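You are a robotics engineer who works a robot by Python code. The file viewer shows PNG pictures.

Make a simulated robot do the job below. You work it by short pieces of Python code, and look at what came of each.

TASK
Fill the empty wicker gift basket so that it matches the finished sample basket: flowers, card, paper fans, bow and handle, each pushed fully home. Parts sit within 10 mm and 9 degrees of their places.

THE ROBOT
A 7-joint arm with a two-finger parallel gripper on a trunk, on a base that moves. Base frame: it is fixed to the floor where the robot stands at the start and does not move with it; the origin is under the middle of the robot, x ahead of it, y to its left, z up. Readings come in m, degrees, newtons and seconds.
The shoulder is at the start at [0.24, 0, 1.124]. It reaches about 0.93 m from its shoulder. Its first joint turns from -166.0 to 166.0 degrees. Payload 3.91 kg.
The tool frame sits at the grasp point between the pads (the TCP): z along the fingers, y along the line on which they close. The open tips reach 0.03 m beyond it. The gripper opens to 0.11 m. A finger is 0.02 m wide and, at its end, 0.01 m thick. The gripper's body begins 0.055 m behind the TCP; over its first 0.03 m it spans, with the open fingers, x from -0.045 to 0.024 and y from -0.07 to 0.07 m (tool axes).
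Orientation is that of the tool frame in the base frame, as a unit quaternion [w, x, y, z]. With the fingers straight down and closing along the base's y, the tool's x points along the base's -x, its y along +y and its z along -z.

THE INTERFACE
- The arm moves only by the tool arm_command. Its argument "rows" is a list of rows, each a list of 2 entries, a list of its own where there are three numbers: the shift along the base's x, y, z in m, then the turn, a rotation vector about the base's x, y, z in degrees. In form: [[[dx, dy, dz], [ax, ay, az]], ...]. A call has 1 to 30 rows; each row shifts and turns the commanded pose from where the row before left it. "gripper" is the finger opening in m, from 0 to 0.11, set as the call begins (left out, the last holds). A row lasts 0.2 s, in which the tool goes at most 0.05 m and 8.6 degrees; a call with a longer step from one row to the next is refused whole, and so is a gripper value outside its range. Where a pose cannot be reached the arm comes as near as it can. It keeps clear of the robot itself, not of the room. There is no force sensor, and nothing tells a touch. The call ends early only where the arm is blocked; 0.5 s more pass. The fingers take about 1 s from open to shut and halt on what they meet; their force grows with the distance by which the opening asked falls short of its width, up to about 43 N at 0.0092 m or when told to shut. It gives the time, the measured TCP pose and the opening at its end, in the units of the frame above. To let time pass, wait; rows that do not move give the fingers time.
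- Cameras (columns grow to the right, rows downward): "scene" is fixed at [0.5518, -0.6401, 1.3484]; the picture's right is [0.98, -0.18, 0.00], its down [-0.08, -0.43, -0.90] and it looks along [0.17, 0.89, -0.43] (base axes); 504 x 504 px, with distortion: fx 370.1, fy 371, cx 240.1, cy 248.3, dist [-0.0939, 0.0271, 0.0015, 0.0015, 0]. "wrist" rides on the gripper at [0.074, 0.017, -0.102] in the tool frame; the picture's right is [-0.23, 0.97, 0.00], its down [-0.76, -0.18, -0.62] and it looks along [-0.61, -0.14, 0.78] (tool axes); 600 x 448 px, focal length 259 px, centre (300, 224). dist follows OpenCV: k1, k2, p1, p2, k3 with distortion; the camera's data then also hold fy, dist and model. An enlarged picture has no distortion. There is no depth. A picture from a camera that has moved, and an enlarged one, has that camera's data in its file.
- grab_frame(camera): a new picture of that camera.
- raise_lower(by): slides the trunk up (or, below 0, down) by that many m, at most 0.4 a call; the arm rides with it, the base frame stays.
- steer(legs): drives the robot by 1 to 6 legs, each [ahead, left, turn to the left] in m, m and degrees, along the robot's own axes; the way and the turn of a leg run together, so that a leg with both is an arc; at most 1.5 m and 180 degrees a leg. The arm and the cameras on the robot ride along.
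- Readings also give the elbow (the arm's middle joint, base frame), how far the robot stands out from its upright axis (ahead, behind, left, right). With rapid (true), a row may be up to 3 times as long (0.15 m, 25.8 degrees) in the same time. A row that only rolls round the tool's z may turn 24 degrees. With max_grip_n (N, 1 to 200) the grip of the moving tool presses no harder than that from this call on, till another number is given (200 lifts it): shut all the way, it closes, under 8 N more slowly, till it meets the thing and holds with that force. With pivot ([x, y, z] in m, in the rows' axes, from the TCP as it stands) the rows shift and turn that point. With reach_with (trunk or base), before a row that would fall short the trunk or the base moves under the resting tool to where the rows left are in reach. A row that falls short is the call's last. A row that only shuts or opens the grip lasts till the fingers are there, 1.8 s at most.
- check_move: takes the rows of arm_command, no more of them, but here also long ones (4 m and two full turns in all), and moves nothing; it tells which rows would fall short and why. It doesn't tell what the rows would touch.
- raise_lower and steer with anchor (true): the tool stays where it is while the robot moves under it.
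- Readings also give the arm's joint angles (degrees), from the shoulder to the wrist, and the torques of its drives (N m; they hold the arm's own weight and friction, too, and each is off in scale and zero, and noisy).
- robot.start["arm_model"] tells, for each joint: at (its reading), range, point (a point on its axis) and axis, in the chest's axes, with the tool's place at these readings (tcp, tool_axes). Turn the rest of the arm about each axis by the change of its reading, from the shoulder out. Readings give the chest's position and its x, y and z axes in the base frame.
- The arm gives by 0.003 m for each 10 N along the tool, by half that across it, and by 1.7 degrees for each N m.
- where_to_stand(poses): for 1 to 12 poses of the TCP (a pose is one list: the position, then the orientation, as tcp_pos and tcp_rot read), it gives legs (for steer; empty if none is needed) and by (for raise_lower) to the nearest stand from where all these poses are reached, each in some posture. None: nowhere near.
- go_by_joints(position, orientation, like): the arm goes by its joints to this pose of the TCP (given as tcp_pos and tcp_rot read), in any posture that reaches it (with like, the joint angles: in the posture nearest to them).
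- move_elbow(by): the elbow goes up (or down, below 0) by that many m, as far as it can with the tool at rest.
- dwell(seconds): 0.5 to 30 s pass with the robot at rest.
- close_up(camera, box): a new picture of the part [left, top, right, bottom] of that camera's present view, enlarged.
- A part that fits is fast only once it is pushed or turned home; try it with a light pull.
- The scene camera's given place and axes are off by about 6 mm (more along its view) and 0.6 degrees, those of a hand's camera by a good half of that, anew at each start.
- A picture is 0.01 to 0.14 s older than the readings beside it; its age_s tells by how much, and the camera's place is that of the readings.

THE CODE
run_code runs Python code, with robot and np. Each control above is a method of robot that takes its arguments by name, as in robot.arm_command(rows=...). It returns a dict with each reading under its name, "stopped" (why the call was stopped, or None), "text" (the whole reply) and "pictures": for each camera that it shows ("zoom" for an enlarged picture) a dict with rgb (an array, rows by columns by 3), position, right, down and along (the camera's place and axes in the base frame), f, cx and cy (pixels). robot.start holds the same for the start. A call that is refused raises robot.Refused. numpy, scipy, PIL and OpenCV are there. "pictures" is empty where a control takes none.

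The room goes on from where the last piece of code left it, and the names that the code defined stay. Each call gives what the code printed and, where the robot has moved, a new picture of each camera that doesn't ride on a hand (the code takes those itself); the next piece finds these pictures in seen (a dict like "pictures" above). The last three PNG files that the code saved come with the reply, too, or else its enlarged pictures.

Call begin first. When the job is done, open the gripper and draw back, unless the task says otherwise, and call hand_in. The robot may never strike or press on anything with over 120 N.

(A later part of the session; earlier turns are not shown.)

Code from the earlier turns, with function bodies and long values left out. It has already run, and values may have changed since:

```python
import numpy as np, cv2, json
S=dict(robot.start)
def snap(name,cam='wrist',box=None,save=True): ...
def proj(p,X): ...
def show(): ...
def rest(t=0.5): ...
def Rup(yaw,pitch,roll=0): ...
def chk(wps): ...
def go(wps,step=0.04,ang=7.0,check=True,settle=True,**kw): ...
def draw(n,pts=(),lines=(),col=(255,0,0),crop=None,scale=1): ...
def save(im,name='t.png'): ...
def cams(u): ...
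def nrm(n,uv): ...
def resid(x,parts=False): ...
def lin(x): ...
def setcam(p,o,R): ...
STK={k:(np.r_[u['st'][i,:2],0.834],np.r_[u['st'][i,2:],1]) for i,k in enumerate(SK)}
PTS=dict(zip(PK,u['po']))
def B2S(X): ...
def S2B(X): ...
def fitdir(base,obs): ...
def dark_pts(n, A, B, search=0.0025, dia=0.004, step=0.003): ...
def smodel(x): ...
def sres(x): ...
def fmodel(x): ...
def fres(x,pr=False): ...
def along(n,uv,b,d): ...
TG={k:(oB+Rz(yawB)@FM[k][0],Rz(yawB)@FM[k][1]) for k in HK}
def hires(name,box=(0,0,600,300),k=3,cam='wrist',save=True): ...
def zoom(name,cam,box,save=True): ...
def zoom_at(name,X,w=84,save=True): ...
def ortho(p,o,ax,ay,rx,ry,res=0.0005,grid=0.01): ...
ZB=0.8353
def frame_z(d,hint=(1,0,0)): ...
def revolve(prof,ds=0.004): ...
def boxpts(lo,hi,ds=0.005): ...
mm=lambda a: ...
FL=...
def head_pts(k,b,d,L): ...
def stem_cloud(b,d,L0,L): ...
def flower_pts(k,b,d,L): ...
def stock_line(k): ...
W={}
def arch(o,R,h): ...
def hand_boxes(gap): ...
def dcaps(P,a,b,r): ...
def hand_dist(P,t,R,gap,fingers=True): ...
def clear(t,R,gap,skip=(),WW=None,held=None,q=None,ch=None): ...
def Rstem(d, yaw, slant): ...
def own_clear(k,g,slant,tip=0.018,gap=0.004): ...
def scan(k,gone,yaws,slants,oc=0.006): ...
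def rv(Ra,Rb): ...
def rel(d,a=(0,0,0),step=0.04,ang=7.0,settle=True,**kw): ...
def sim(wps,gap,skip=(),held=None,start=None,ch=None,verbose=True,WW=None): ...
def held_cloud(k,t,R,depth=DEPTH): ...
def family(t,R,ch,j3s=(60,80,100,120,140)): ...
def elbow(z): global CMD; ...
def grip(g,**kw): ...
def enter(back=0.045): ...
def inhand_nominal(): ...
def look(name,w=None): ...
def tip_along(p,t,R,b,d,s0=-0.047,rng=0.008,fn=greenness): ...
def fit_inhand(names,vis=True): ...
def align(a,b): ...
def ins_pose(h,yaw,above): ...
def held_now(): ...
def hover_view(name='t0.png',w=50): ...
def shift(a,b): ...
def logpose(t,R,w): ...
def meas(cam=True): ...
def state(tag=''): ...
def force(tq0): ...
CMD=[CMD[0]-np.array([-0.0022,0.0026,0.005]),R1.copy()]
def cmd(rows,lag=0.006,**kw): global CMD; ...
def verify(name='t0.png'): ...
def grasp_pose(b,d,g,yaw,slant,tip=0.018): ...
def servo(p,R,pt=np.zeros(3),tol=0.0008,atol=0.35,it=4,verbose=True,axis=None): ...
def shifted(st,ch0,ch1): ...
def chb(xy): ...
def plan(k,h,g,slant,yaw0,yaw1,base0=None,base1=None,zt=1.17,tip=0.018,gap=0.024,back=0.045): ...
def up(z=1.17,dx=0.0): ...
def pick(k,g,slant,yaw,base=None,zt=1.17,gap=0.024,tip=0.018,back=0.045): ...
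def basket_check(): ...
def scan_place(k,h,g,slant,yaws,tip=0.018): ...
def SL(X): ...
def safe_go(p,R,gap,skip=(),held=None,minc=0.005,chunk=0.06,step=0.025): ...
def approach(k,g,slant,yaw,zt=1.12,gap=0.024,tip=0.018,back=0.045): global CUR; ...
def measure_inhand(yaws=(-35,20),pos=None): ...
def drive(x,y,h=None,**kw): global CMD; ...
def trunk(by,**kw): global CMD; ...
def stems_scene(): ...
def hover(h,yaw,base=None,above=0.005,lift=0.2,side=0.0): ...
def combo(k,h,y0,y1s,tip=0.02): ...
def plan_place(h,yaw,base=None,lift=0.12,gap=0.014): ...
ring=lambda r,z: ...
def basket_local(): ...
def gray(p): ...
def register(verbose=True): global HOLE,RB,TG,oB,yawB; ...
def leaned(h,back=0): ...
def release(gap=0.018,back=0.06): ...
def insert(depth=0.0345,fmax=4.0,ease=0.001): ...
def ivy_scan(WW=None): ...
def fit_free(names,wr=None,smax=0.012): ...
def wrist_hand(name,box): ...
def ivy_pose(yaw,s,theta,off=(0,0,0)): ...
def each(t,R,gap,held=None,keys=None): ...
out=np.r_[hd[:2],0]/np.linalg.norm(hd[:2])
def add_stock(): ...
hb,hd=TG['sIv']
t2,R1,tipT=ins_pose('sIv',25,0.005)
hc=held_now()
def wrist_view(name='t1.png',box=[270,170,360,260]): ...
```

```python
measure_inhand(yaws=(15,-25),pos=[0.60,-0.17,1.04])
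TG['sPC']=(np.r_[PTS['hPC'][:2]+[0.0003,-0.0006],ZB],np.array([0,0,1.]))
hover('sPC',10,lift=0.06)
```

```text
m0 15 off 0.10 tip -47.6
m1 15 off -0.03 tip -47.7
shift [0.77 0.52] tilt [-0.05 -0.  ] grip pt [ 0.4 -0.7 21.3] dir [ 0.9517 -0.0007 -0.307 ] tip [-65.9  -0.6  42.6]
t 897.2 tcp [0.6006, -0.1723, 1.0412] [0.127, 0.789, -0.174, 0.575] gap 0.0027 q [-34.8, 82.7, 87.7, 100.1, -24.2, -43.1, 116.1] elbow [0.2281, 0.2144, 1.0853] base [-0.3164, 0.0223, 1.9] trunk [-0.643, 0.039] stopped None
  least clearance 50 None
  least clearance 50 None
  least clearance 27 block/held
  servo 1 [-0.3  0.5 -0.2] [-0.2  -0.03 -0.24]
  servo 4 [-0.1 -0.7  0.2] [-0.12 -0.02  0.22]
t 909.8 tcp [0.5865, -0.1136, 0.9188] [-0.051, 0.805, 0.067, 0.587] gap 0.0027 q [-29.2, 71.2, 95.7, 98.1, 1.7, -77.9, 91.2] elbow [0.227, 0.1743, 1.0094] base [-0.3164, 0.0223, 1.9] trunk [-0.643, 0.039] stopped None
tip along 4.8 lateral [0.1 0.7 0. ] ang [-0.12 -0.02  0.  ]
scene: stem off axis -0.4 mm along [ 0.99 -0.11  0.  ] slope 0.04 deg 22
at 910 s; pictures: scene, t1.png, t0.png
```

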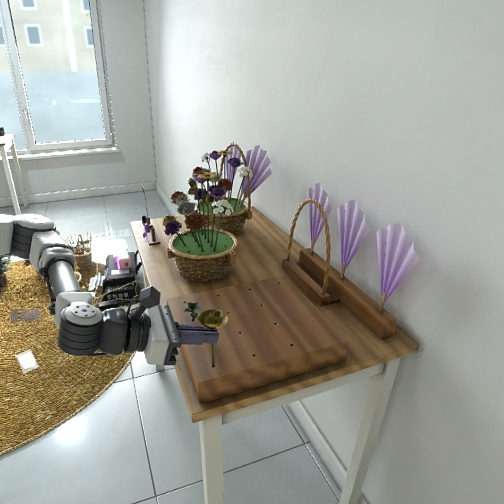

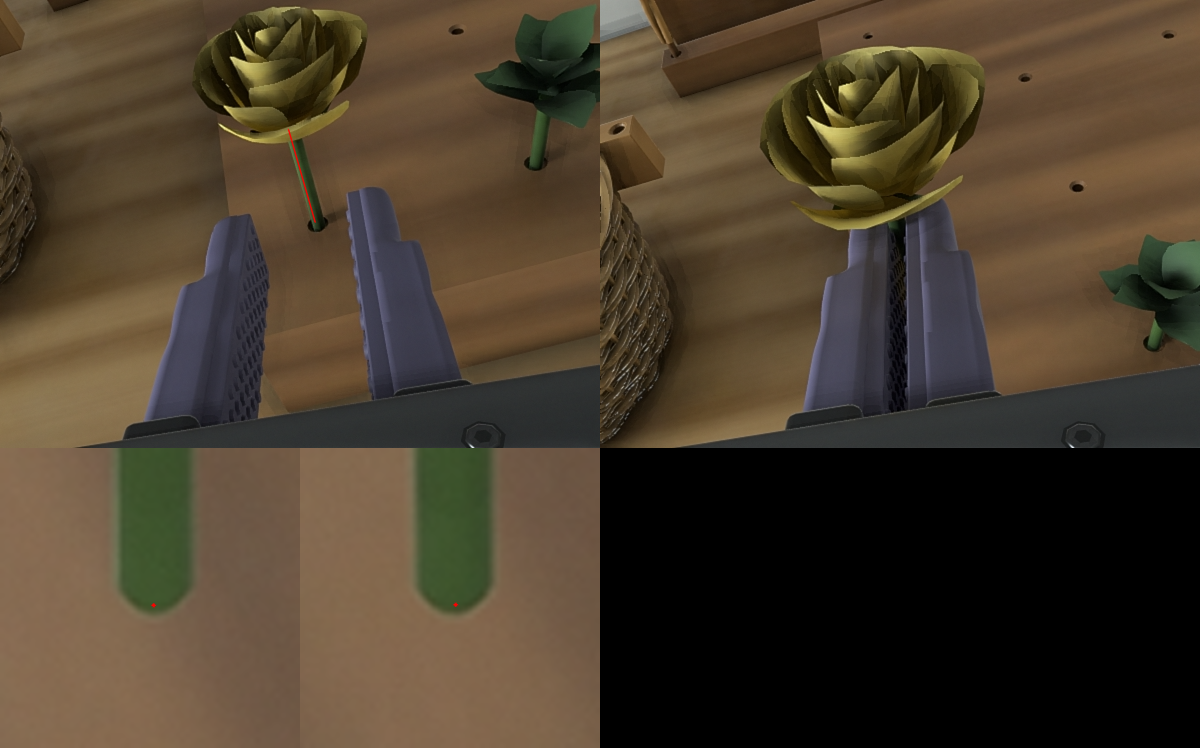

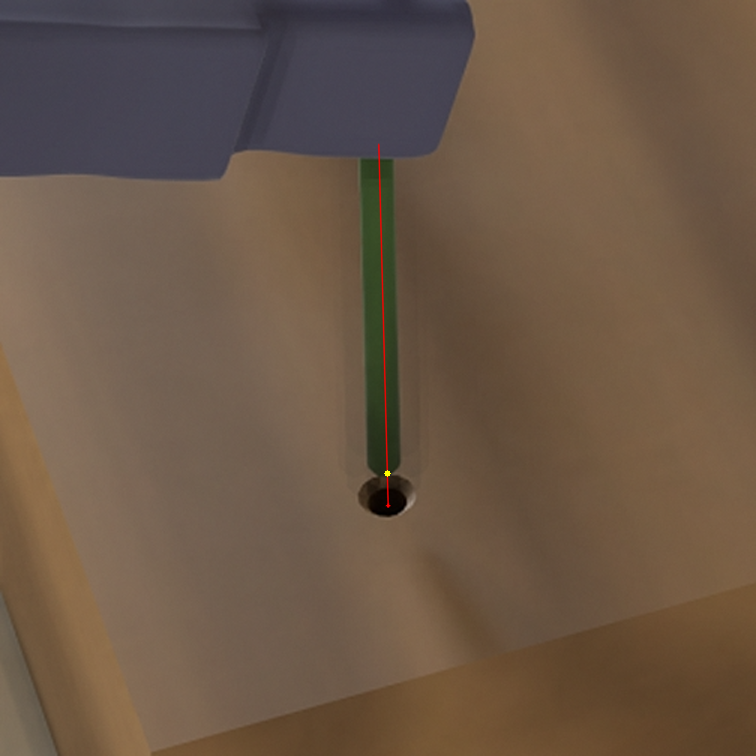

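```python
insert(depth=0.0488,fmax=2.0)
grip(0.02); rel(-CMD[1][:,2]*0.06,step=0.015)
STK['Ga']=(np.r_[TG['sPC'][0][:2],0.834],np.array([0.0,0.0,1])); W['Ga']=flower_pts('Ga',*stock_line('Ga'),FL['Ga'][1]); up(0.97)
STK['Iv']=(np.r_[PTS['hIv'][:2]+[0.0008,-0.0009],0.834],np.array([0.0,0.0,1]))
approach('Iv',0.031,30,25,zt=0.99,gap=0.06,tip=0.016)
p=zoom('g0','wrist',[200,100,400,260],False); b,d=stock_line('Iv'); im0=draw(p,[proj(p,b)[0]],lines=[proj(p,[b,b+d*0.045])])
CUR['t']=CUR['t']+CUR['R'][:,1]*0.0015
enter(); p=zoom('g1','wrist',[200,100,400,260],False); im1=draw(p,[proj(p,b)[0]],lines=[proj(p,[b,b+d*0.045])]); save(np.hstack([im0,im1]),'t0.png')
```

```text
start cmd 4.3 est 4.8 raw 6.0 lat [0.1 0.7 0. ] ang [-0.12 -0.02  0.  ] gap 0.0027 tq [0.41, 17.58, -8.26, 1.52, 0.95, -0.04, -0.15]
  at 1.8 push -0.2 [-0.6  0.1  0.2] lat [-0.6 -0.3  0. ]
  at -0.7 push 0.6 [-0.6  0.7 -0.6] lat [0.2 1.4 0. ]
  at -3.7 push -0.6 [-1.5  2.   0.6] lat [0.3 1.  0. ]
  at -6.9 push 0.9 [-1.2  1.8 -0.9] lat [-0.6  0.3  0. ]
  at -9.8 push -0.2 [-1.5  1.1  0.2] lat [-0.7  0.6  0. ]
  at -17.4 push 1.9 [-2.3  0.9 -1.9] lat [-0.9 -0.5  0. ]
  at -23.0 push -0.1 [-1.2  0.6  0.1] lat [-0.5  0.   0. ]
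  at -29.9 push -0.3 [-1.4  0.5  0.3] lat [-0.   0.8  0. ]
  at -37.6 push -0.4 [-1.8  0.5  0.4] lat [-0.2 -0.7  0. ]
  at -44.9 push -0.3 [-2.2  1.2  0.3] lat [ 0.1 -0.   0. ]
  at -47.5 push -0.0 [-1.7  0.8  0. ] lat [-0.2 -0.3  0. ]
  at -48.8 push 0.1 [-2.4  0.7 -0.1] lat [0.4 0.2 0. ]
  at -49.0 push 2.4 [-2.   0.7 -2.4] lat [0.1 0.  0. ]
seated cmd -50.6 est -49.0 raw -48.7 lat [0.1 0.  0. ] ang [-0.07  0.16  0.  ] gap 0.0027 tq [0.29, 15.91, -6.66, 1.51, 0.42, -0.13, -0.12]
[-1.8  0.4 -2.6  0.  -0.1 -0. ]
  least clearance 38 block
  servo 1 [-0.6  0.2  0.5] [-0.03 -0.06 -0.1 ]
t 934.6 tcp [0.5318, 0.0161, 0.8957] [-0.109, 0.846, 0.188, 0.487] gap 0.0599 q [-44.5, 67.3, 93.5, 109.0, -7.5, -89.9, 94.9] elbow [0.1746, 0.2444, 0.9846] base [-0.3164, 0.0223, 1.9] trunk [-0.643, 0.039] stopped None
  servo 2 [-0.   0.8 -0.5] [ 0.   -0.07 -0.17]
at 938 s; pictures: scene, t0.png
```

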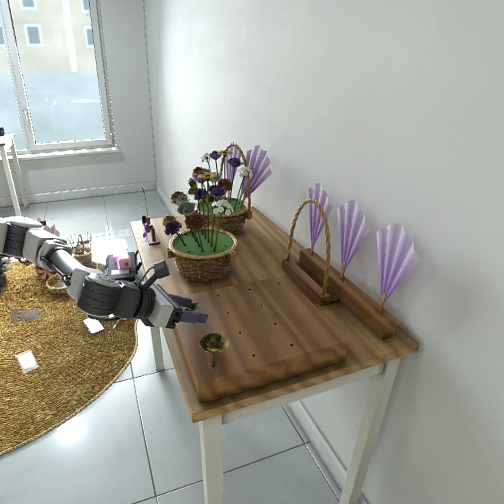

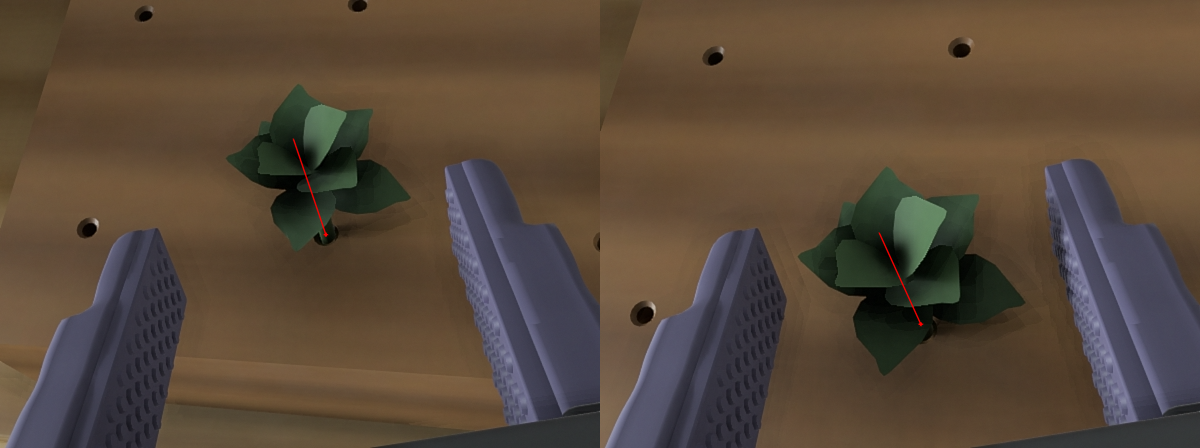

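```python
rel(-CMD[1][:,1]*0.0008+CMD[1][:,2]*0.0012); tq0=np.array(S['joint torques'])
grip(0.03,max_grip_n=10); rest(); print(S['finger_gap'],force(tq0).round(1)); CUR['grasp']=meas()
ims=[zoom('g3','wrist',[200,100,400,260],False)['rgb']]
for i in range(10):
    rel([0,0,0.006],step=0.003); F=force(tq0); print(S['finger_gap'],F[:3].round(1))
    if i in (4,9): ims.append(zoom('g3','wrist',[200,100,400,260],False)['rgb'])
    if np.linalg.norm(F[:3])>7 or S['finger_gap']<0.036: raise RuntimeError('check')
save(np.hstack(ims),'t0.png'); W.pop('Iv',None)
rel([0,0,0.08],step=0.015)
for i,y in enumerate([30,0,-30]):
    go([([0.62,-0.14,1.04],Rup(y,30))],step=0.025,ang=5); look('m%d'%i)
    if i==0: wrist_hand('mw',[270,170,360,260])
fit_free(['m0','m1','m2'],'mw'); show(); register(); add_stock()
hc=held_now(); hb,hd=TG['IV']
for yaw in [50,58]:
    print('yaw',yaw)
    for s_,th,off in [(0.018,12,out*0.04),(0.018,12,out*0.015),(0.015,12,out*0.003),(0.009,10,0*out),(0.004,5,0*out),(0.003,2,0*out),(0.003,0,0*out),(-0.003,0,0*out),(-0.02,0,0*out),(-0.034,0,0*out)]:
        t,R,_=ivy_pose(yaw,s_,th,off); print('  ',s_,th,each(t,R,0.041,hc))
    print('  open',each(t,R,0.054),each(t-R[:,2]*0.03,R,0.054),each(t-R[:,2]*0.06,R,0.054))
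```

```text
0.0416 [-0.   0.3 -0.3  0.  -0.  -0. ]
0.0408 [-0.2  2.7  0.5]
0.0408 [ 0.   2.8 -0.2]
0.0408 [-0.3  2.8  1.1]
0.0408 [0.4 3.1 0.8]
0.0408 [0.2 3.4 1.2]
0.0408 [0.  3.2 1.2]
0.0408 [1.1 2.6 0.4]
0.0408 [0.7 3.1 0.8]
0.0408 [ 1.8  0.3 -0.7]
0.0408 [ 2.1  0.5 -0.6]
m0 25 off -0.46 sd 0.02 tip -49.0
m1 23 off 0.31 sd 0.04 tip -49.0
m2 21 off -0.01 sd 0.06 tip -49.2
mw 14 off 0.10 sd 0.01 tip -49.4
shift [-1.12 -0.91] tilt [ 0.33 -0.77] dir [ 0.8592  0.0049 -0.5116] tip [-69.7  -3.5  55.4]
t 962.9 tcp [0.6197, -0.1417, 1.0409] [0.13, 0.836, -0.224, 0.483] gap 0.0408 q [-34.3, 80.4, 78.4, 91.8, -52.6, -47.5, 147.9] elbow [0.2307, 0.211, 1.0773] base [-0.3164, 0.0223, 1.9] trunk [-0.643, 0.039] stopped None
basket moved [ 1.89 -0.51] yaw -0.01 13 res 0.06
yaw 50
   0.018 12 {}
   0.018 12 {'basket': (50, 11), 'M3': (16, 16)}
   0.015 12 {'basket': (50, 5), 'M3': (10, 12)}
   0.009 10 {'basket': (50, 4), 'M3': (12, 12)}
   0.004 5 {'basket': (50, 4), 'M3': (14, 9)}
   0.003 2 {'basket': (50, 3), 'M3': (14, 6)}
   0.003 0 {'basket': (50, 3), 'M3': (12, 6)}
   -0.003 0 {'basket': (49, 1), 'M3': (12, 6)}
   -0.02 0 {'basket': (32, 2), 'M3': (11, 4)}
   -0.034 0 {'basket': (18, 1), 'M3': (10, 3)}
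  open {'basket': (19, 50), 'M3': (15, 50)} {} {}
yaw 58
   0.018 12 {}
   0.018 12 {'basket': (50, 11), 'M3': (19, 16)}
   0.015 12 {'basket': (50, 5), 'M3': (13, 12)}
   0.009 10 {'basket': (50, 4), 'M3': (14, 12)}
   0.004 5 {'basket': (50, 4), 'M3': (16, 9)}
   0.003 2 {'basket': (50, 3), 'M3': (15, 6)}
   0.003 0 {'basket': (50, 3), 'M3': (14, 6)}
   -0.003 0 {'basket': (49, 1), 'M3': (16, 6)}
   -0.02 0 {'basket': (33, 2), 'M3': (15, 4)}
   -0.034 0 {'basket': (19, 1), 'M3': (14, 3)}
  open {'basket': (20, 50), 'M3': (19, 50)} {} {}
at 963 s; pictures: scene, t0.png
```

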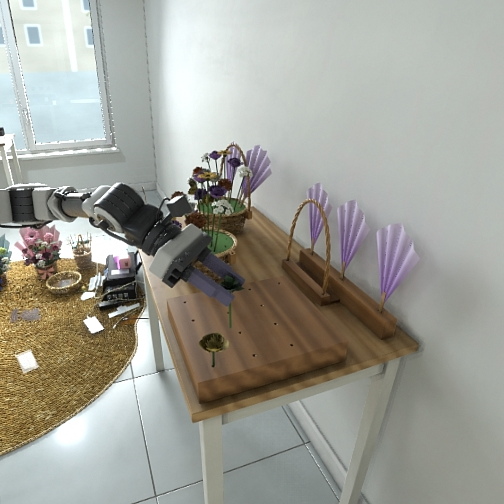

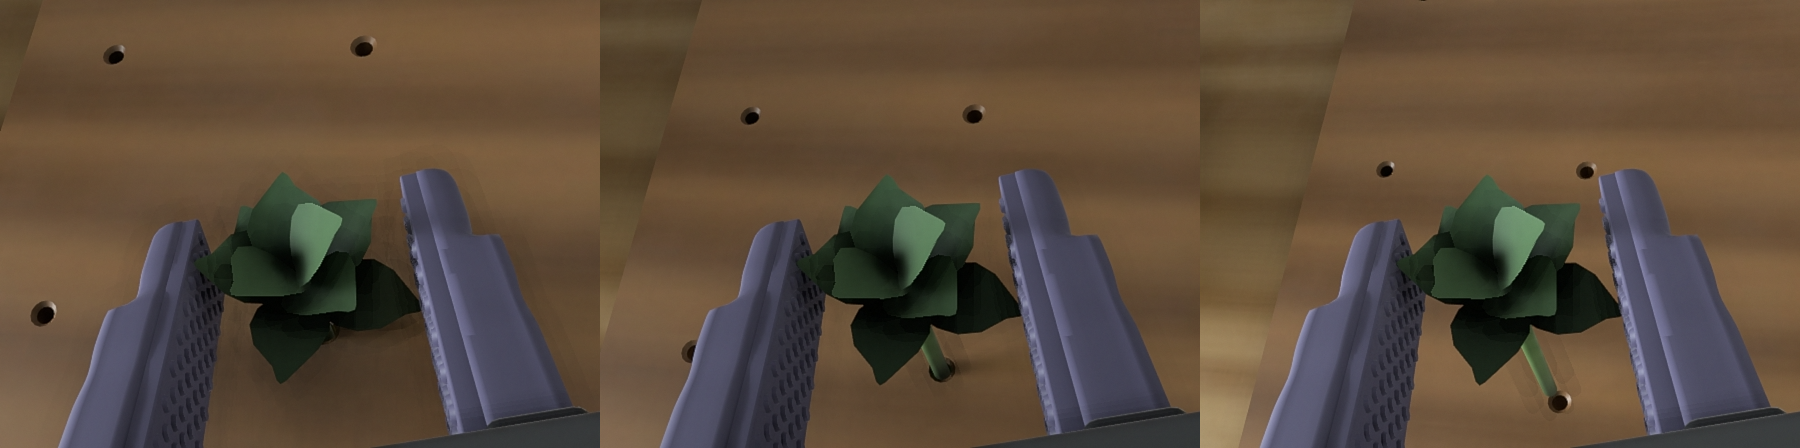

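```python
safe_go([0.50,-0.1,1.02],Rup(0,15),0.041,held=hc,chunk=0.2); register(); add_stock(); hb,hd=TG['IV']; out=np.r_[hd[:2],0]/np.linalg.norm(hd[:2])
CUR['h']='IV'; YW=55
wp=[ivy_pose(YW,s_,th,off)[:2] for s_,th,off in [(0.04,10,out*0.08),(0.02,12,out*0.04),(0.018,12,out*0.015),(0.015,12,out*0.003),(0.009,10,0*out),(0.004,4,0*out),(0.003,0,0*out)]]
sim(wp,0.041,held=hc)
safe_go(*wp[0],0.041,held=hc,chunk=0.08,minc=0.01); tipT=CUR['b']+CUR['d']*CUR['stip']
safe_go(*wp[1],0.041,held=hc); servo(*wp[1],tipT,it=2); show()
rel(wp[2][0]-wp[1][0],step=0.01); servo(*wp[2],tipT,it=1)
hover_view(w=60); wrist_view(box=[240,150,390,262])
```

```text
least clearance 36 Ga/held
basket moved [ 1.91 -0.58] yaw -0.08 41 res 0.11
  wp 0 ok clear 50 None margin 10 J6 [ -40.   64.   95.   90.   35. -105.   98.] elbow z 0.97
  wp 1 ok clear 32 basket/held margin 12 J6 [-43.  64.  96.  84.  36. -98.  94.] elbow z 0.97
  wp 2 ok clear 11 basket/held margin 18 J6 [-44.  65.  96.  81.  35. -95.  92.] elbow z 0.97
  wp 3 ok clear 5 basket/held margin 21 J6 [-44.  65.  96.  79.  35. -93.  91.] elbow z 0.97
  wp 4 ok clear 4 basket/held margin 23 J6 [-44.  65.  95.  79.  34. -92.  91.] elbow z 0.97
  wp 5 ok clear 4 basket/held margin 24 J6 [-45.  65.  92.  81.  28. -90.  93.] elbow z 0.97
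  wp 6 ok clear 3 basket/held margin 25 J6 [-46.  65.  90.  82.  25. -90.  95.] elbow z 0.98
  least clearance 50 None
  least clearance 32 basket/held
  servo 1 [-0.3  0.  -0.6] [0.02 0.2  0.06]
t 973.0 tcp [0.5735, 0.1787, 0.9425] [-0.417, 0.585, 0.237, 0.654] gap 0.0409 q [-42.9, 63.9, 96.1, 84.0, 36.3, -98.3, 93.9] elbow [0.1731, 0.2294, 0.9692] base [-0.3164, 0.0223, 1.9] trunk [-0.643, 0.039] stopped None
  servo 1 [ 0.4 -0.3  0.2] [0.08 0.27 0.06]
tip along 25.6 lateral [-4.5 -9.9 -6.7] ang [-11.02   4.59   0.13]
at 976 s; pictures: scene, t0.png, t1.png
```

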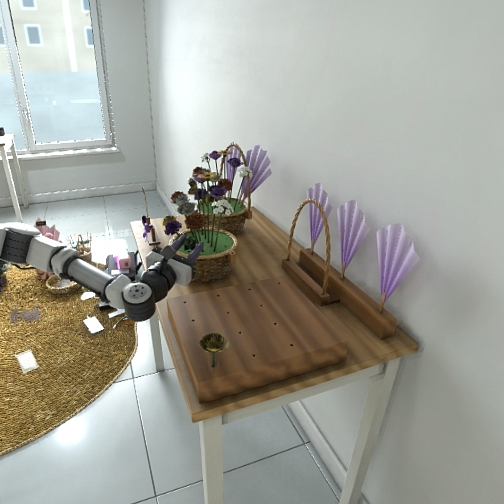

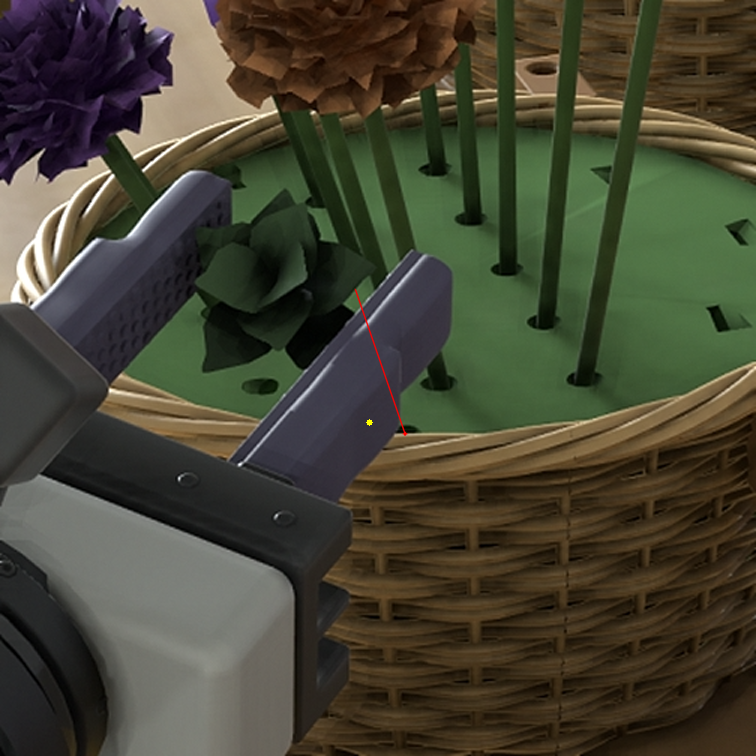

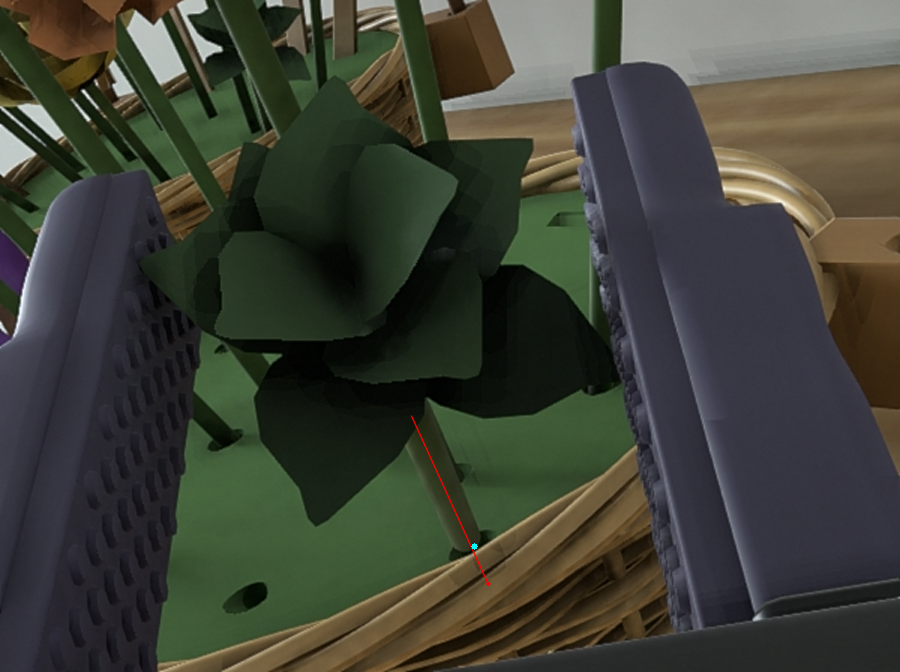

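```python
tq0=np.array(S['joint torques'])
for i in range(3,7):
    t,R=meas(); rel(wp[i][0]-t,rv(wp[i][1],R),step=0.005,ang=2); t,R=meas(); e=t+R@tipT-hb; print(i,(e*1000).round(1),force(tq0)[:3].round(1),S['finger_gap'])
servo(*wp[6],tipT,axis=hd,it=2); state()
hover_view(w=60); wrist_view(box=[270,180,370,255])
```

```text
3 [-3.7 -9.8 12.5] [-0.4  0.  -0. ] 0.0409
4 [-2.3 -4.6  7.9] [-0.1 -0.   0.2] 0.0409
5 [-0.1 -1.8  3.6] [-0.1 -0.1  0.2] 0.0409
6 [ 0.1 -1.7  3.3] [-0.1 -0.1  0.5] 0.0409
  servo 2 [ 0.9 -0.2  0.2] [ 0.06 -0.07 -0.25]
 cmd 1.9 est 2.9 raw 4.1 lat [-0.9  0.1 -0.1] ang [ 0.02 -0.16 -0.09] gap 0.0408 tq [0.33, 19.51, -7.29, 2.21, 0.98, -0.14, -0.12]
tip along 2.9 lateral [-0.9  0.1 -0.1] ang [ 0.02 -0.16 -0.09]
at 983 s; pictures: scene, t0.png, t1.png
```

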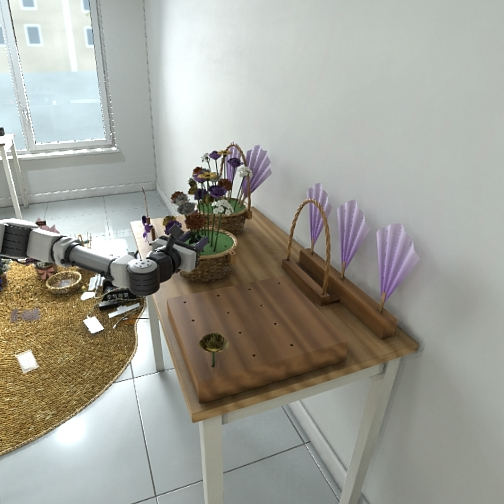

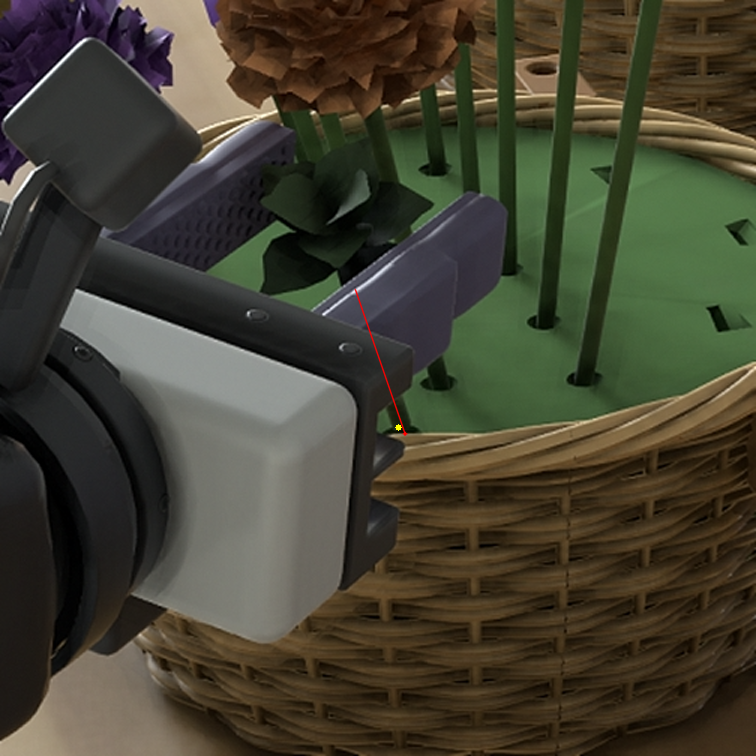

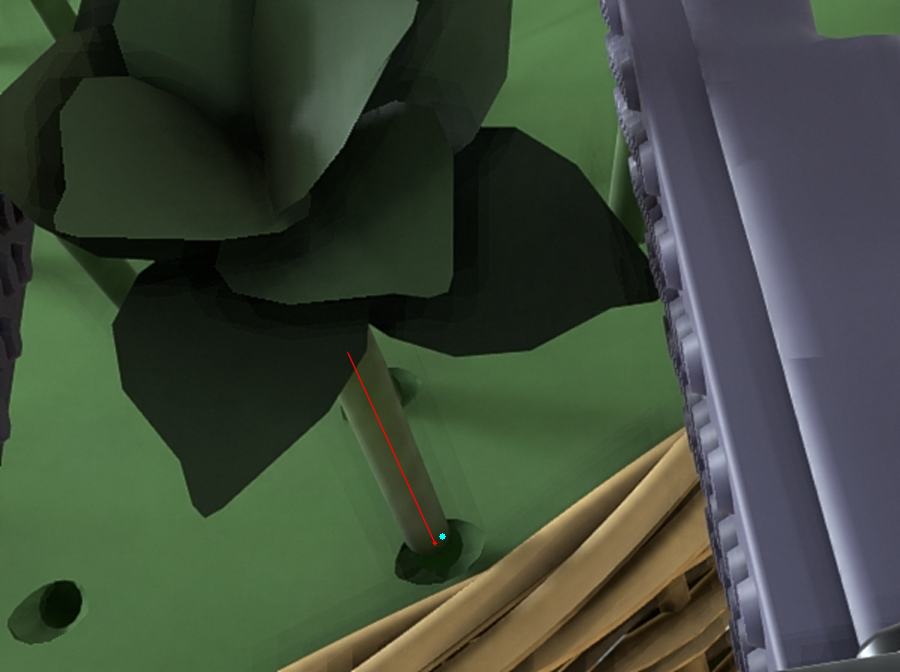

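```python
insert(depth=0.0345,fmax=2.5,ease=0.0005); wrist_view(box=[240,130,390,250])
```

```text
start cmd 1.9 est 2.9 raw 4.1 lat [-0.9  0.1 -0.1] ang [ 0.02 -0.16 -0.09] gap 0.0408 tq [0.33, 19.51, -7.29, 2.21, 0.98, -0.14, -0.12]
  at -0.5 push -0.0 [-0.3  0.1  0. ] lat [ 0.7 -0.2  0. ]
  at -3.3 push -0.1 [-0.1 -0.1 -0. ] lat [0.1 0.3 0.2]
  at -6.9 push 0.0 [-0.3  0.  -0.1] lat [0.  0.1 0.1]
  at -9.8 push -0.2 [-0.5 -0.1  0.1] lat [-0.1  0.1  0.1]
  at -17.4 push -0.1 [-1.1  0.5  0.1] lat [-0.3  0.2  0. ]
  at -24.5 push -0.1 [-0.6 -0.2 -0.1] lat [0.7 0.  0.2]
  at -29.9 push -0.1 [-0.7  0.1  0. ] lat [0.8 0.2 0.3]
  at -33.4 push 2.3 [-0.4  0.7 -2.4] lat [ 0.3 -0.7 -0.3]
  at -33.8 push 5.1 [ 0.6  2.2 -4.6] lat [ 0.1 -1.  -0.5]
seated cmd -35.7 est -33.8 raw -32.7 lat [ 0.1 -1.  -0.5] ang [-0.17 -0.03 -0.06] gap 0.0401 tq [-1.15, 17.45, -5.99, 0.57, 0.05, -0.24, -0.16]
[ 0.4  2.3 -4.5  0.1 -0.1 -0. ]
at 995 s; pictures: scene, t1.png
```

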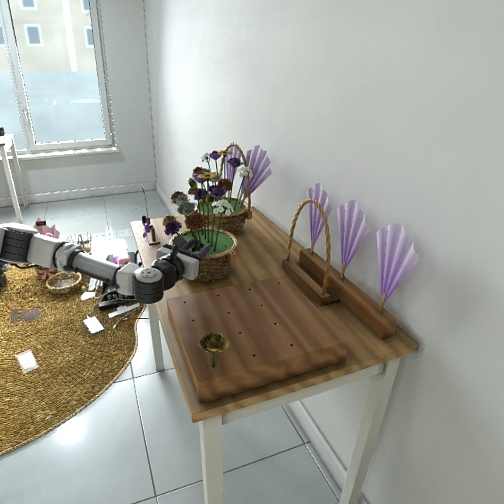

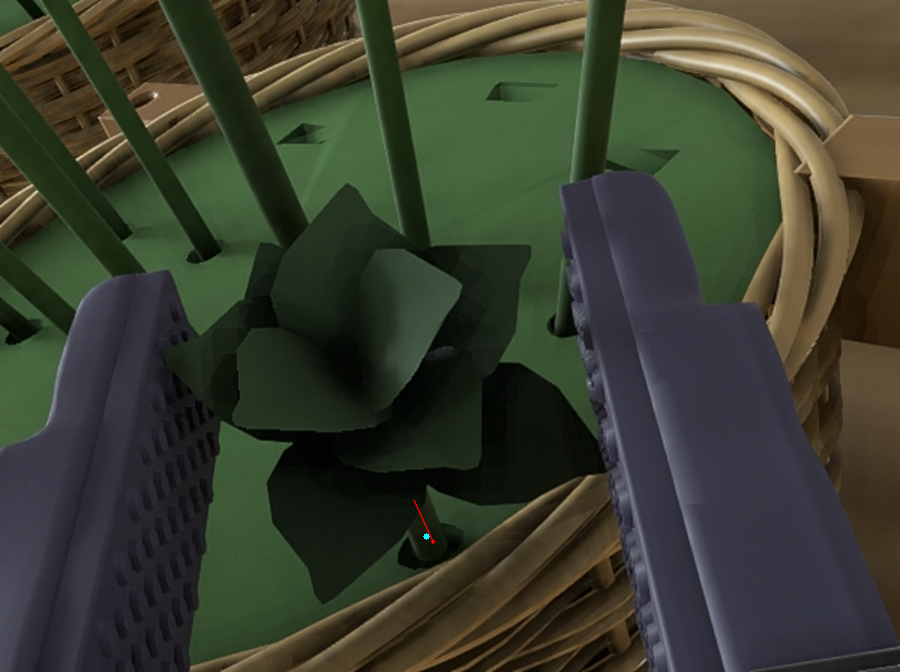

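```python
release(gap=0.054,back=0.06); grip(0.024,max_grip_n=200)
safe_go(CMD[0]+[-0.04,-0.04,0.08],Rup(25,10),0.024,minc=0.008); register(); add_stock(); verify()
scan_place('Ga','F2',0.022,18,[0,10,20,30,40],tip=0.02)
plan('Ga','F2',0.022,18,10,20,base0=(-0.316,0.022),base1=(-0.35,0.15),zt=1.0,tip=0.02);
```

```text
t 997.6 tcp [0.5701, 0.2073, 0.9069] [-0.367, 0.65, 0.285, 0.602] gap 0.0542 q [-46.5, 61.1, 92.6, 85.9, 28.0, -94.1, 93.3] elbow [0.1543, 0.2404, 0.9522] base [-0.3164, 0.0223, 1.9] trunk [-0.643, 0.039] stopped None
  least clearance 32 IV
basket moved [ 1.9  -0.56] yaw -0.08 35 res 0.10
Ga F2 18 [(0, 5, 'F1'), (10, 4, 'IV'), (20, 4, 'IV'), (30, 6, 'IV'), (40, 7, 'IV')]
own 6.3
  wp 0 ok clear 50 None margin 30 J4 [-66.  67.  91. 117.   8. -75. 103.] elbow z 0.99
  wp 0 ok clear 50 None margin 27 J6 [-30.  68.  84. 110.   0. -88. 103.] elbow z 1.00
  wp 1 ok clear 23 block margin 27 J6 [-32.  60.  95. 103.  12. -81.  95.] elbow z 0.95
  wp 2 ok clear 9 block margin 36 J6 [-29.  61.  93.  94.  11. -74.  94.] elbow z 0.95
  wp 0 ok clear 18 table/held margin 37 J6 [-29.  65.  89.  99.   5. -78.  99.] elbow z 0.98
  wp 0 ok clear 33 block/held margin 23 J6 [-21.  92.  61.  93. -24. -92. 119.] elbow z 1.16
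  -- place
  wp 0 ok clear 50 None margin 24 J6 [-58.  83.  69. 115.  -0. -70. 122.] elbow z 1.10
  wp 1 ok clear 18 M2/held margin 29 J4 [-65.  59.  94. 112.  37. -61. 105.] elbow z 0.94
  wp 2 ok clear 9 basket/held margin 37 J4 [-64.  55.  96. 100.  47. -54.  95.] elbow z 0.92
  wp 0 ok clear 10 basket margin 49 J4 [-62.  54.  97.  92.  52. -51.  88.] elbow z 0.91
  wp 0 ok clear 9 basket margin 43 J3 [-71.  51. 104. 102.  55. -55.  91.] elbow z 0.89
at 1002 s; pictures: scene, t0.png
```

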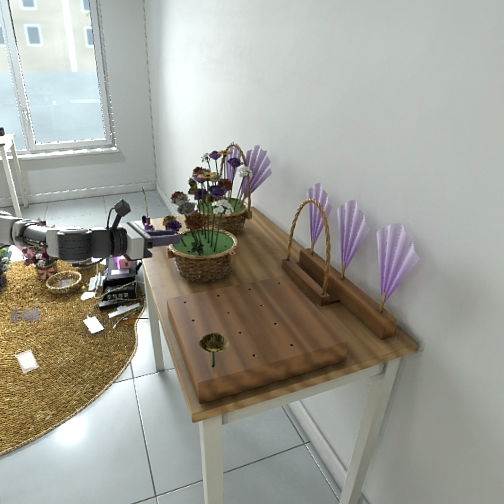

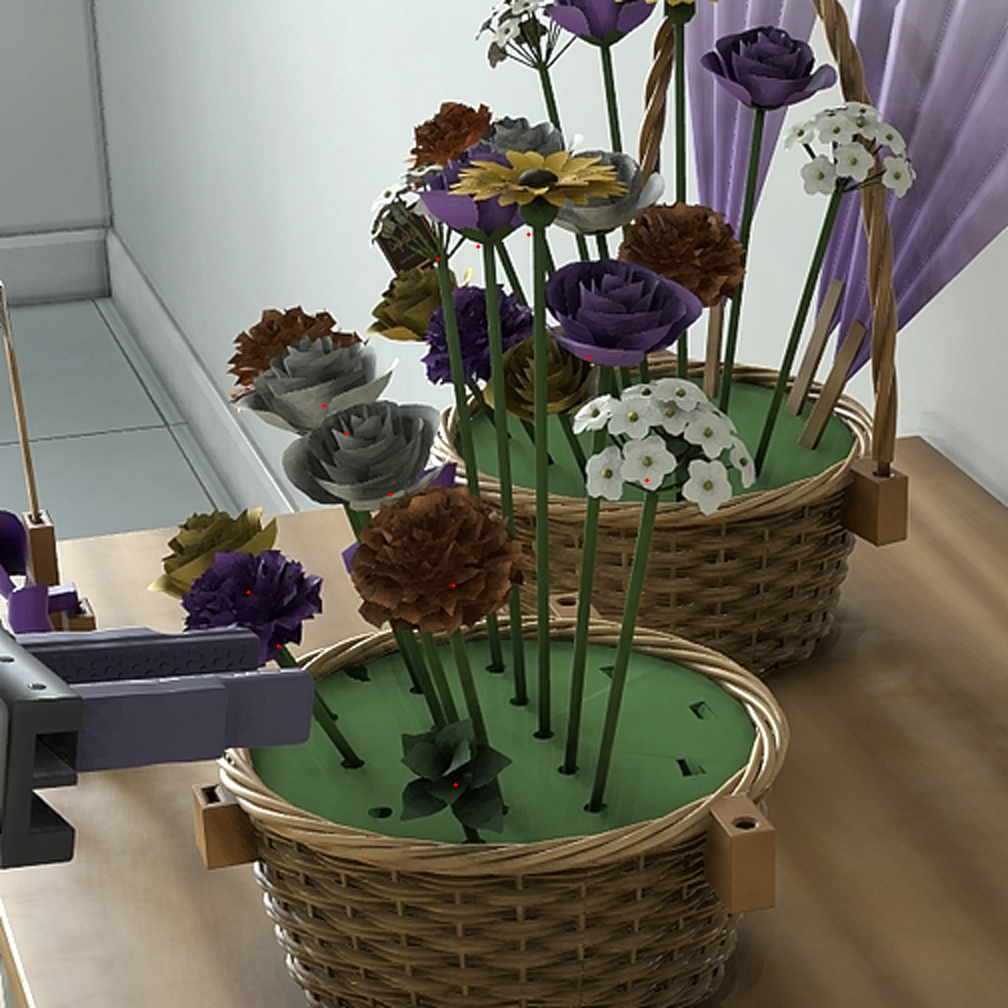

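```python
safe_go([0.48,0.1,1.02],Rup(15,15),0.024,chunk=0.15); elbow(1.12)
pick('Ga',0.022,18,10,zt=1.0,tip=0.02)
measure_inhand(yaws=(15,-25),pos=[0.60,-0.17,1.04])
go([([0.52,0.0,1.08],Rup(15,5))])
plan_place('F2',32,(-0.35,0.1),gap=0.013)
hover('F2',32,(-0.35,0.1),lift=0.10)
```

```text
least clearance 50 None
t 1005.3 tcp [0.4797, 0.0997, 1.0205] [-0.08, 0.786, 0.105, 0.604] gap 0.024 q [-65.4, 87.7, 100.0, 129.0, -5.9, -76.1, 87.1] elbow [0.0921, 0.3456, 1.1162] base [-0.3164, 0.0223, 1.9] trunk [-0.654, 0.029] stopped None
  least clearance 23 block
  servo 0 [-0.4  0.6 -0.6] [-0.01  0.17  0.16]
t 1009.9 tcp [0.5445, -0.1208, 0.8783] [-0.051, 0.805, 0.07, 0.587] gap 0.024 q [-28.7, 74.7, 106.2, 102.3, 2.1, -82.2, 79.9] elbow [0.2343, 0.1716, 1.0259] base [-0.3164, 0.0223, 1.9] trunk [-0.646, 0.037] stopped None
stem off (mm) 1.8 13
  servo 2 [ 0.7  0.4 -0.3] [0.01 0.19 0.15]
gap 0.0025 [-0.7 -0.3  0.3] [-0.02 -0.19 -0.15]
lift F [ 1.  -0.1 -0.3  0.  -0.1  0.1]
m0 15 off 0.15 tip -48.1
m1 15 off -0.22 tip -48.3
shift [ 0.4  -0.81] tilt [-0.04  0.29] grip pt [-0.3 -0.6 20.2] dir [ 0.9536  0.0002 -0.3011] tip [-67.3  -0.6  41.3]
t 1023.2 tcp [0.6014, -0.1716, 1.0412] [0.128, 0.79, -0.176, 0.574] gap 0.0025 q [-34.9, 88.1, 92.2, 99.9, -23.6, -40.5, 109.0] elbow [0.2303, 0.2173, 1.1153] base [-0.3164, 0.0223, 1.9] trunk [-0.646, 0.037] stopped None
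after drive [0.4864 0.0777 1.08  ] (0.05, None)
  wp 0 ok clear 46 M2/held margin 25 J4 [-60.  83. 100. 114.  23. -85.  88.] elbow z 1.08
  wp 1 ok clear 38 M2/held margin 29 J6 [-60.  80. 104. 112.  27. -86.  85.] elbow z 1.06
  wp 2 ok clear 5 basket/held margin 30 J6 [-56.  73. 111.  93.  36. -78.  72.] elbow z 1.02
  wp 0 ok clear 10 basket margin 35 J3 [-54.  71. 112.  86.  38. -75.  68.] elbow z 1.00
  wp 0 ok clear 10 basket margin 31 J3 [-58.  69. 116.  97.  41. -83.  71.] elbow z 0.99
t 1027.8 tcp [0.4854, 0.078, 1.082] [-0.087, 0.733, 0.095, 0.668] gap 0.0025 q [-47.9, 82.3, 90.4, 122.0, 1.3, -87.2, 94.1] elbow [0.1443, 0.3557, 1.0805] base [-0.3545, 0.0985, 2.0] trunk [-0.646, 0.037] stopped None
  least clearance 39 M2/held
  least clearance 28 M2/held
  least clearance 18 basket/held
  servo 1 [-0.5 -0.4  0. ] [ 0.19 -0.14 -0.  ]
  servo 1 [-0.6  0.2  0.3] [ 0.19 -0.1   0.  ]
t 1038.0 tcp [0.5455, 0.284, 0.9317] [-0.238, 0.615, 0.144, 0.738] gap 0.0025 q [-56.6, 71.9, 109.1, 93.2, 37.0, -76.4, 73.8] elbow [0.0954, 0.3791, 1.0089] base [-0.3545, 0.0985, 2.0] trunk [-0.646, 0.037] stopped None
tip along 4.6 lateral [ 0.5 -0.4  0.1] ang [ 0.17 -0.11  0.03]
scene: stem off axis 0.8 mm along [0.87 0.19 0.45] slope 0.38 deg 23
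at 1038 s; pictures: scene, t1.png, t0.png
```

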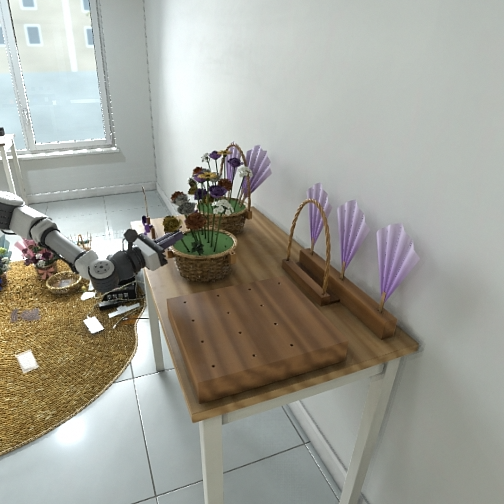

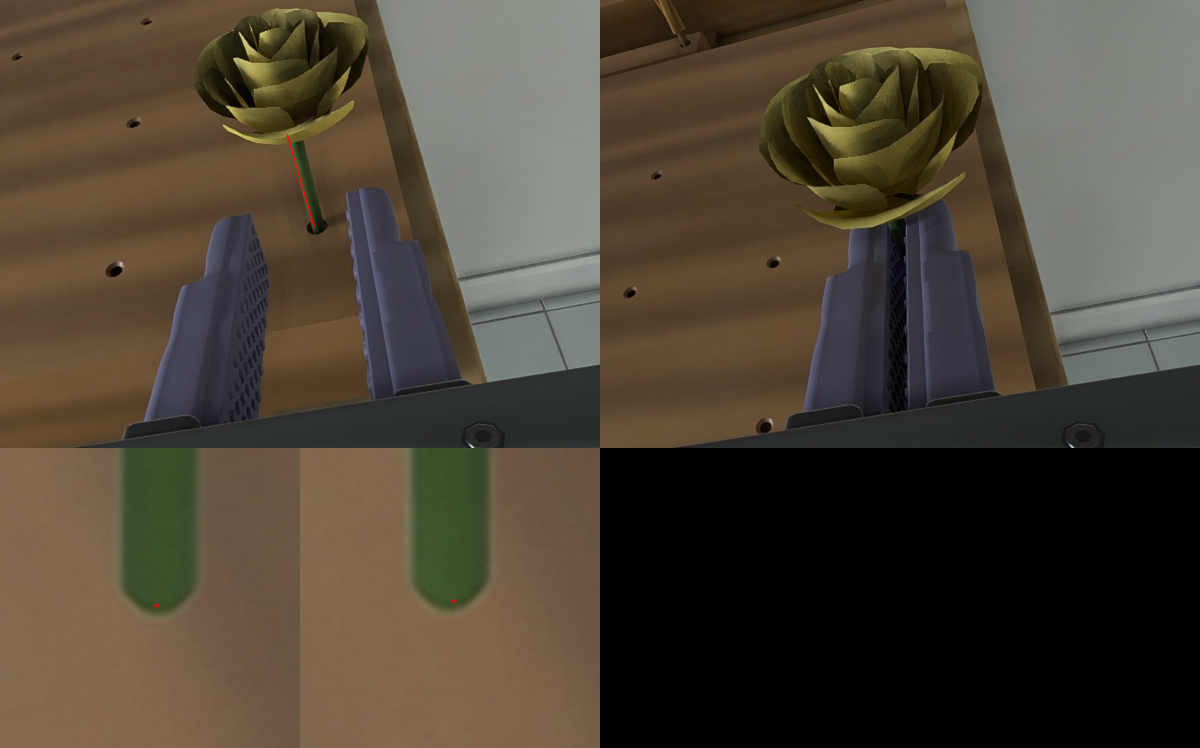

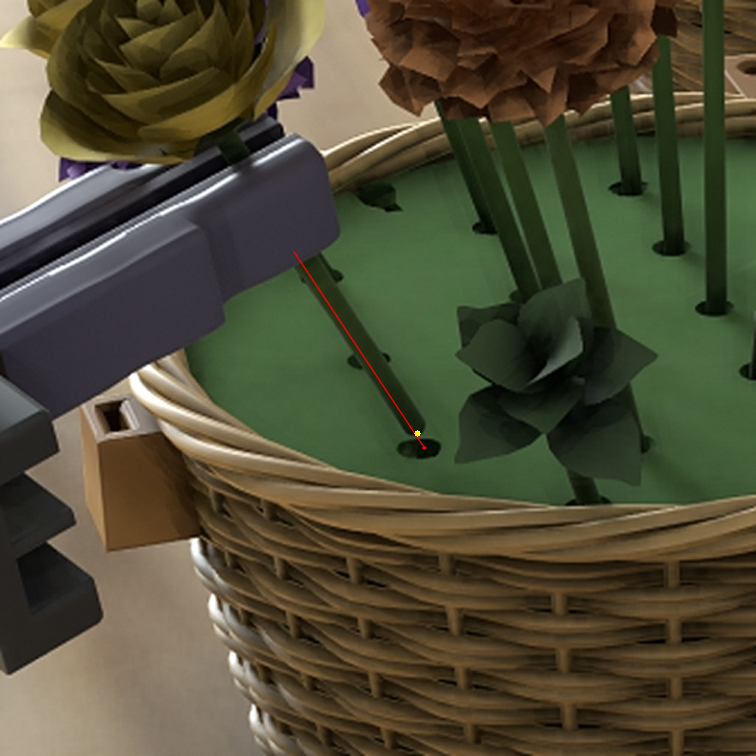

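```python
rel(-np.array([0.87,0.19,0.45])*0.0009); insert(); release(gap=0.013,back=0.07); rel(-CMD[1][:,2]*0.03); up(1.05); rest(); register(); verify()
drive(-0.34,0.38); grip(0.11)
```

```text
start cmd 4.7 est 4.8 raw 5.9 lat [-0.8  0.8 -0.1] ang [ 0.17 -0.12  0.03] gap 0.0025 tq [0.27, 17.61, -7.93, 1.12, 0.88, -0.49, -0.13]
  at 2.0 push -0.1 [-0.2 -0.   0. ] lat [-0.6 -0.  -0.3]
  at -1.0 push -0.0 [ 0. -0.  0.] lat [-0.4 -0.4 -0.3]
  at -3.9 push 0.2 [0.4 0.4 0. ] lat [-0.7 -0.6 -0.5]
  at -6.5 push 1.2 [-1.5  0.6 -1.8] lat [-0.8 -0.4 -0.5]
  at -10.1 push -0.5 [-1.6 -0.3 -0.3] lat [-0.8 -0.7 -0.6]
  at -16.7 push 0.5 [ 0.1 -1.7 -1.2] lat [-0.5 -1.3 -0.7]
  at -23.9 push 1.6 [-0.3 -1.9 -2.6] lat [-1.  -1.2 -0.9]
  at -30.4 push 1.5 [ 0.2 -0.5 -1.9] lat [-0.7 -1.4 -0.8]
  at -33.9 push 1.1 [ 1.1 -2.  -1.6] lat [-0.7 -0.8 -0.6]
  at -34.8 push 1.6 [-0.2 -1.3 -2.4] lat [-0.8 -0.5 -0.5]
  at -34.9 push 4.4 [ 2.3 -0.6 -4.2] lat [-0.4 -1.6 -0.7]
seated cmd -36.4 est -35.1 raw -34.6 lat [-0.7 -1.1 -0.7] ang [-0.06 -0.12 -0.07] gap 0.0029 tq [1.5, 16.68, -6.33, 1.18, 0.29, 0.21, -0.24]
[ 2.3 -0.8 -3.4 -0.1 -0.  -0. ]
t 1056.7 tcp [0.4992, 0.2607, 0.8801] [-0.24, 0.614, 0.144, 0.738] gap 0.0129 q [-59.0, 66.7, 114.6, 96.9, 43.3, -82.0, 73.1] elbow [0.0718, 0.3743, 0.9733] base [-0.3545, 0.0985, 2.0] trunk [-0.646, 0.037] stopped None
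basket moved [ 1.89 -0.57] yaw -0.04 30 res 0.10
t 1067.9 tcp [0.4889, 0.508, 1.0522] [-0.239, 0.615, 0.142, 0.738] gap 0.0129 q [-63.4, 77.5, 101.4, 117.5, 28.5, -86.0, 89.9] elbow [0.0821, 0.6764, 1.045] base [-0.3431, 0.362, 1.6] trunk [-0.645, 0.037] stopped None
time_s: 1066.9
tcp_pos: [0.4889, 0.508, 1.0522]
tcp_rot: [-0.239, 0.615, 0.142, 0.738]
finger_gap: 0.0129
joint angles: [-63.4, 77.5, 101.4, 117.5, 28.5, -86.0, 89.9]
joint torques: [0.04, 15.46, -8.11, 1.2, 0.98, -0.18, -0.14]
elbow: [0.0821, 0.6764, 1.045]
trunk travel left (down, up): [-0.645, 0.037]
robot x, y, heading: [-0.3431, 0.362, 1.6]
stands out: [0.867, 0.34, 0.367, 0.34]
chest position: [-0.199, 0.3682, 1.1289]
chest axes: [[0.9994, 0.0335, 0.0], [-0.0335, 0.9994, 0.0], [0.0, 0.0, 1.0]]
stopped in leg 1: the robot was blocked (the scanner: something stands in the base's way); the commanded pose is now the measured one
Traceback (most recent call last):
  File "code104", line 3, in <module>
    drive(-0.34,0.38); grip(0.11)
    ~~~~~^^^^^^^^^^^^
  File "code66", line 7, in drive
    if r['stopped']: print(r['text']); raise RuntimeError('base stopped')
                                       ^^^^^^^^^^^^^^^^^^^^^^^^^^^^^^^^^^
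RuntimeError: base stopped
at 1068 s; pictures: scene, t0.png
```

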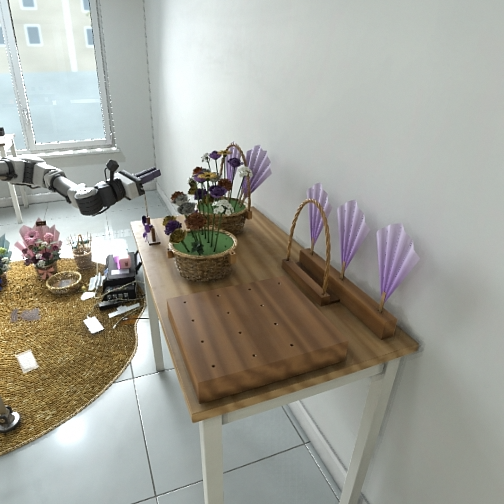

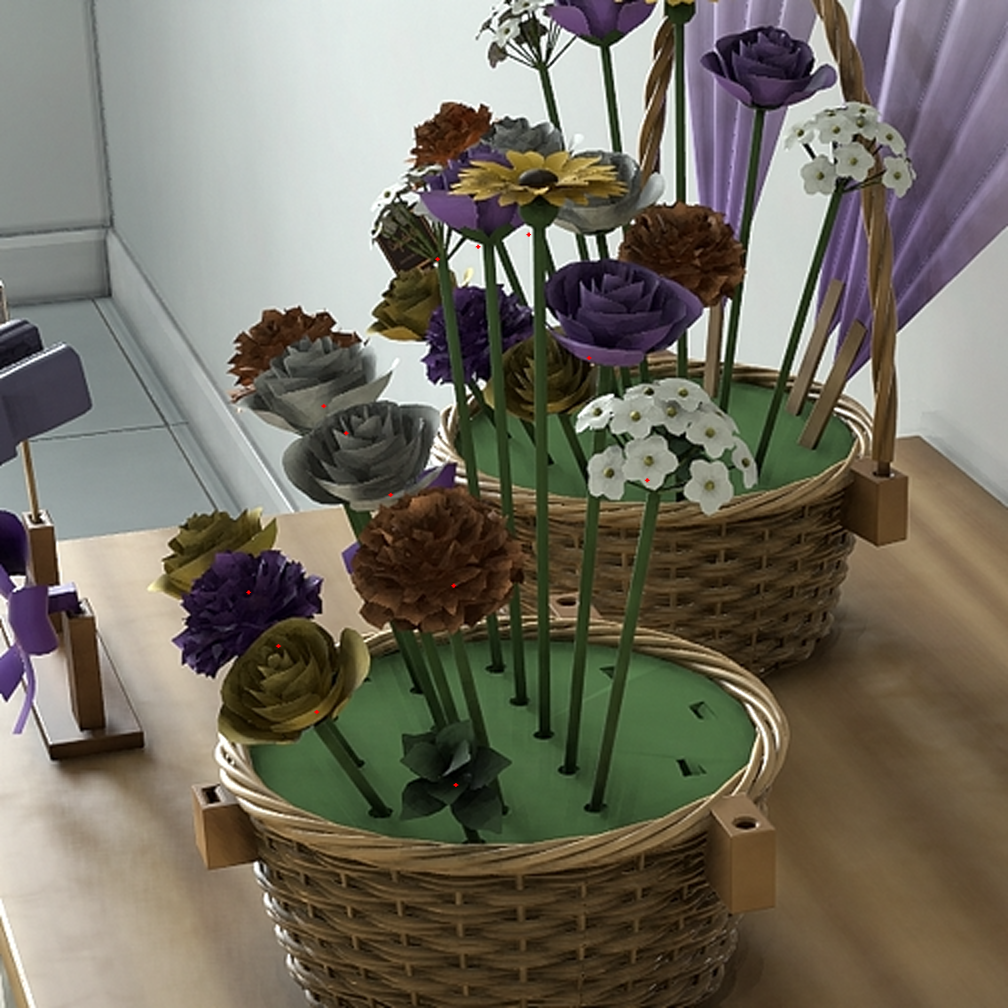

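```python
drive(-0.27,0.33)
wps=[([0.50,0.48,1.15],Rup(25,20)),([0.36,0.58,1.12],Rup(25,80))]
sim(wps,0.02); print(chk(wps))
go(wps,gripper=0.11); show(); snap('t0');
```

```text
t 1070.3 tcp [0.5608, 0.477, 1.051] [-0.24, 0.614, 0.143, 0.738] gap 0.0129 q [-63.4, 77.5, 101.4, 117.5, 28.5, -86.0, 89.9] elbow [0.1495, 0.6438, 1.0447] base [-0.2686, 0.3342, 1.7] trunk [-0.645, 0.037] stopped None
  wp 0 ok clear 23 T0 margin 17 J4 [-70.  85.  72. 130. -29. -90. 108.] elbow z 1.11
  wp 1 ok clear 50 None margin 0 J6 [ -81.   87.   58.  112.  -91. -115.  128.] elbow z 1.13
every row is in reach
t 1074.0 tcp [0.3578, 0.5815, 1.1215] [-0.016, 0.973, 0.215, 0.086] gap 0.1097 q [-88.3, 101.2, 67.6, 112.1, -101.6, -99.3, 130.0] elbow [0.0049, 0.6927, 1.2105] base [-0.2686, 0.3342, 1.7] trunk [-0.645, 0.037] stopped None
at 1074 s; pictures: scene, t0.png
```

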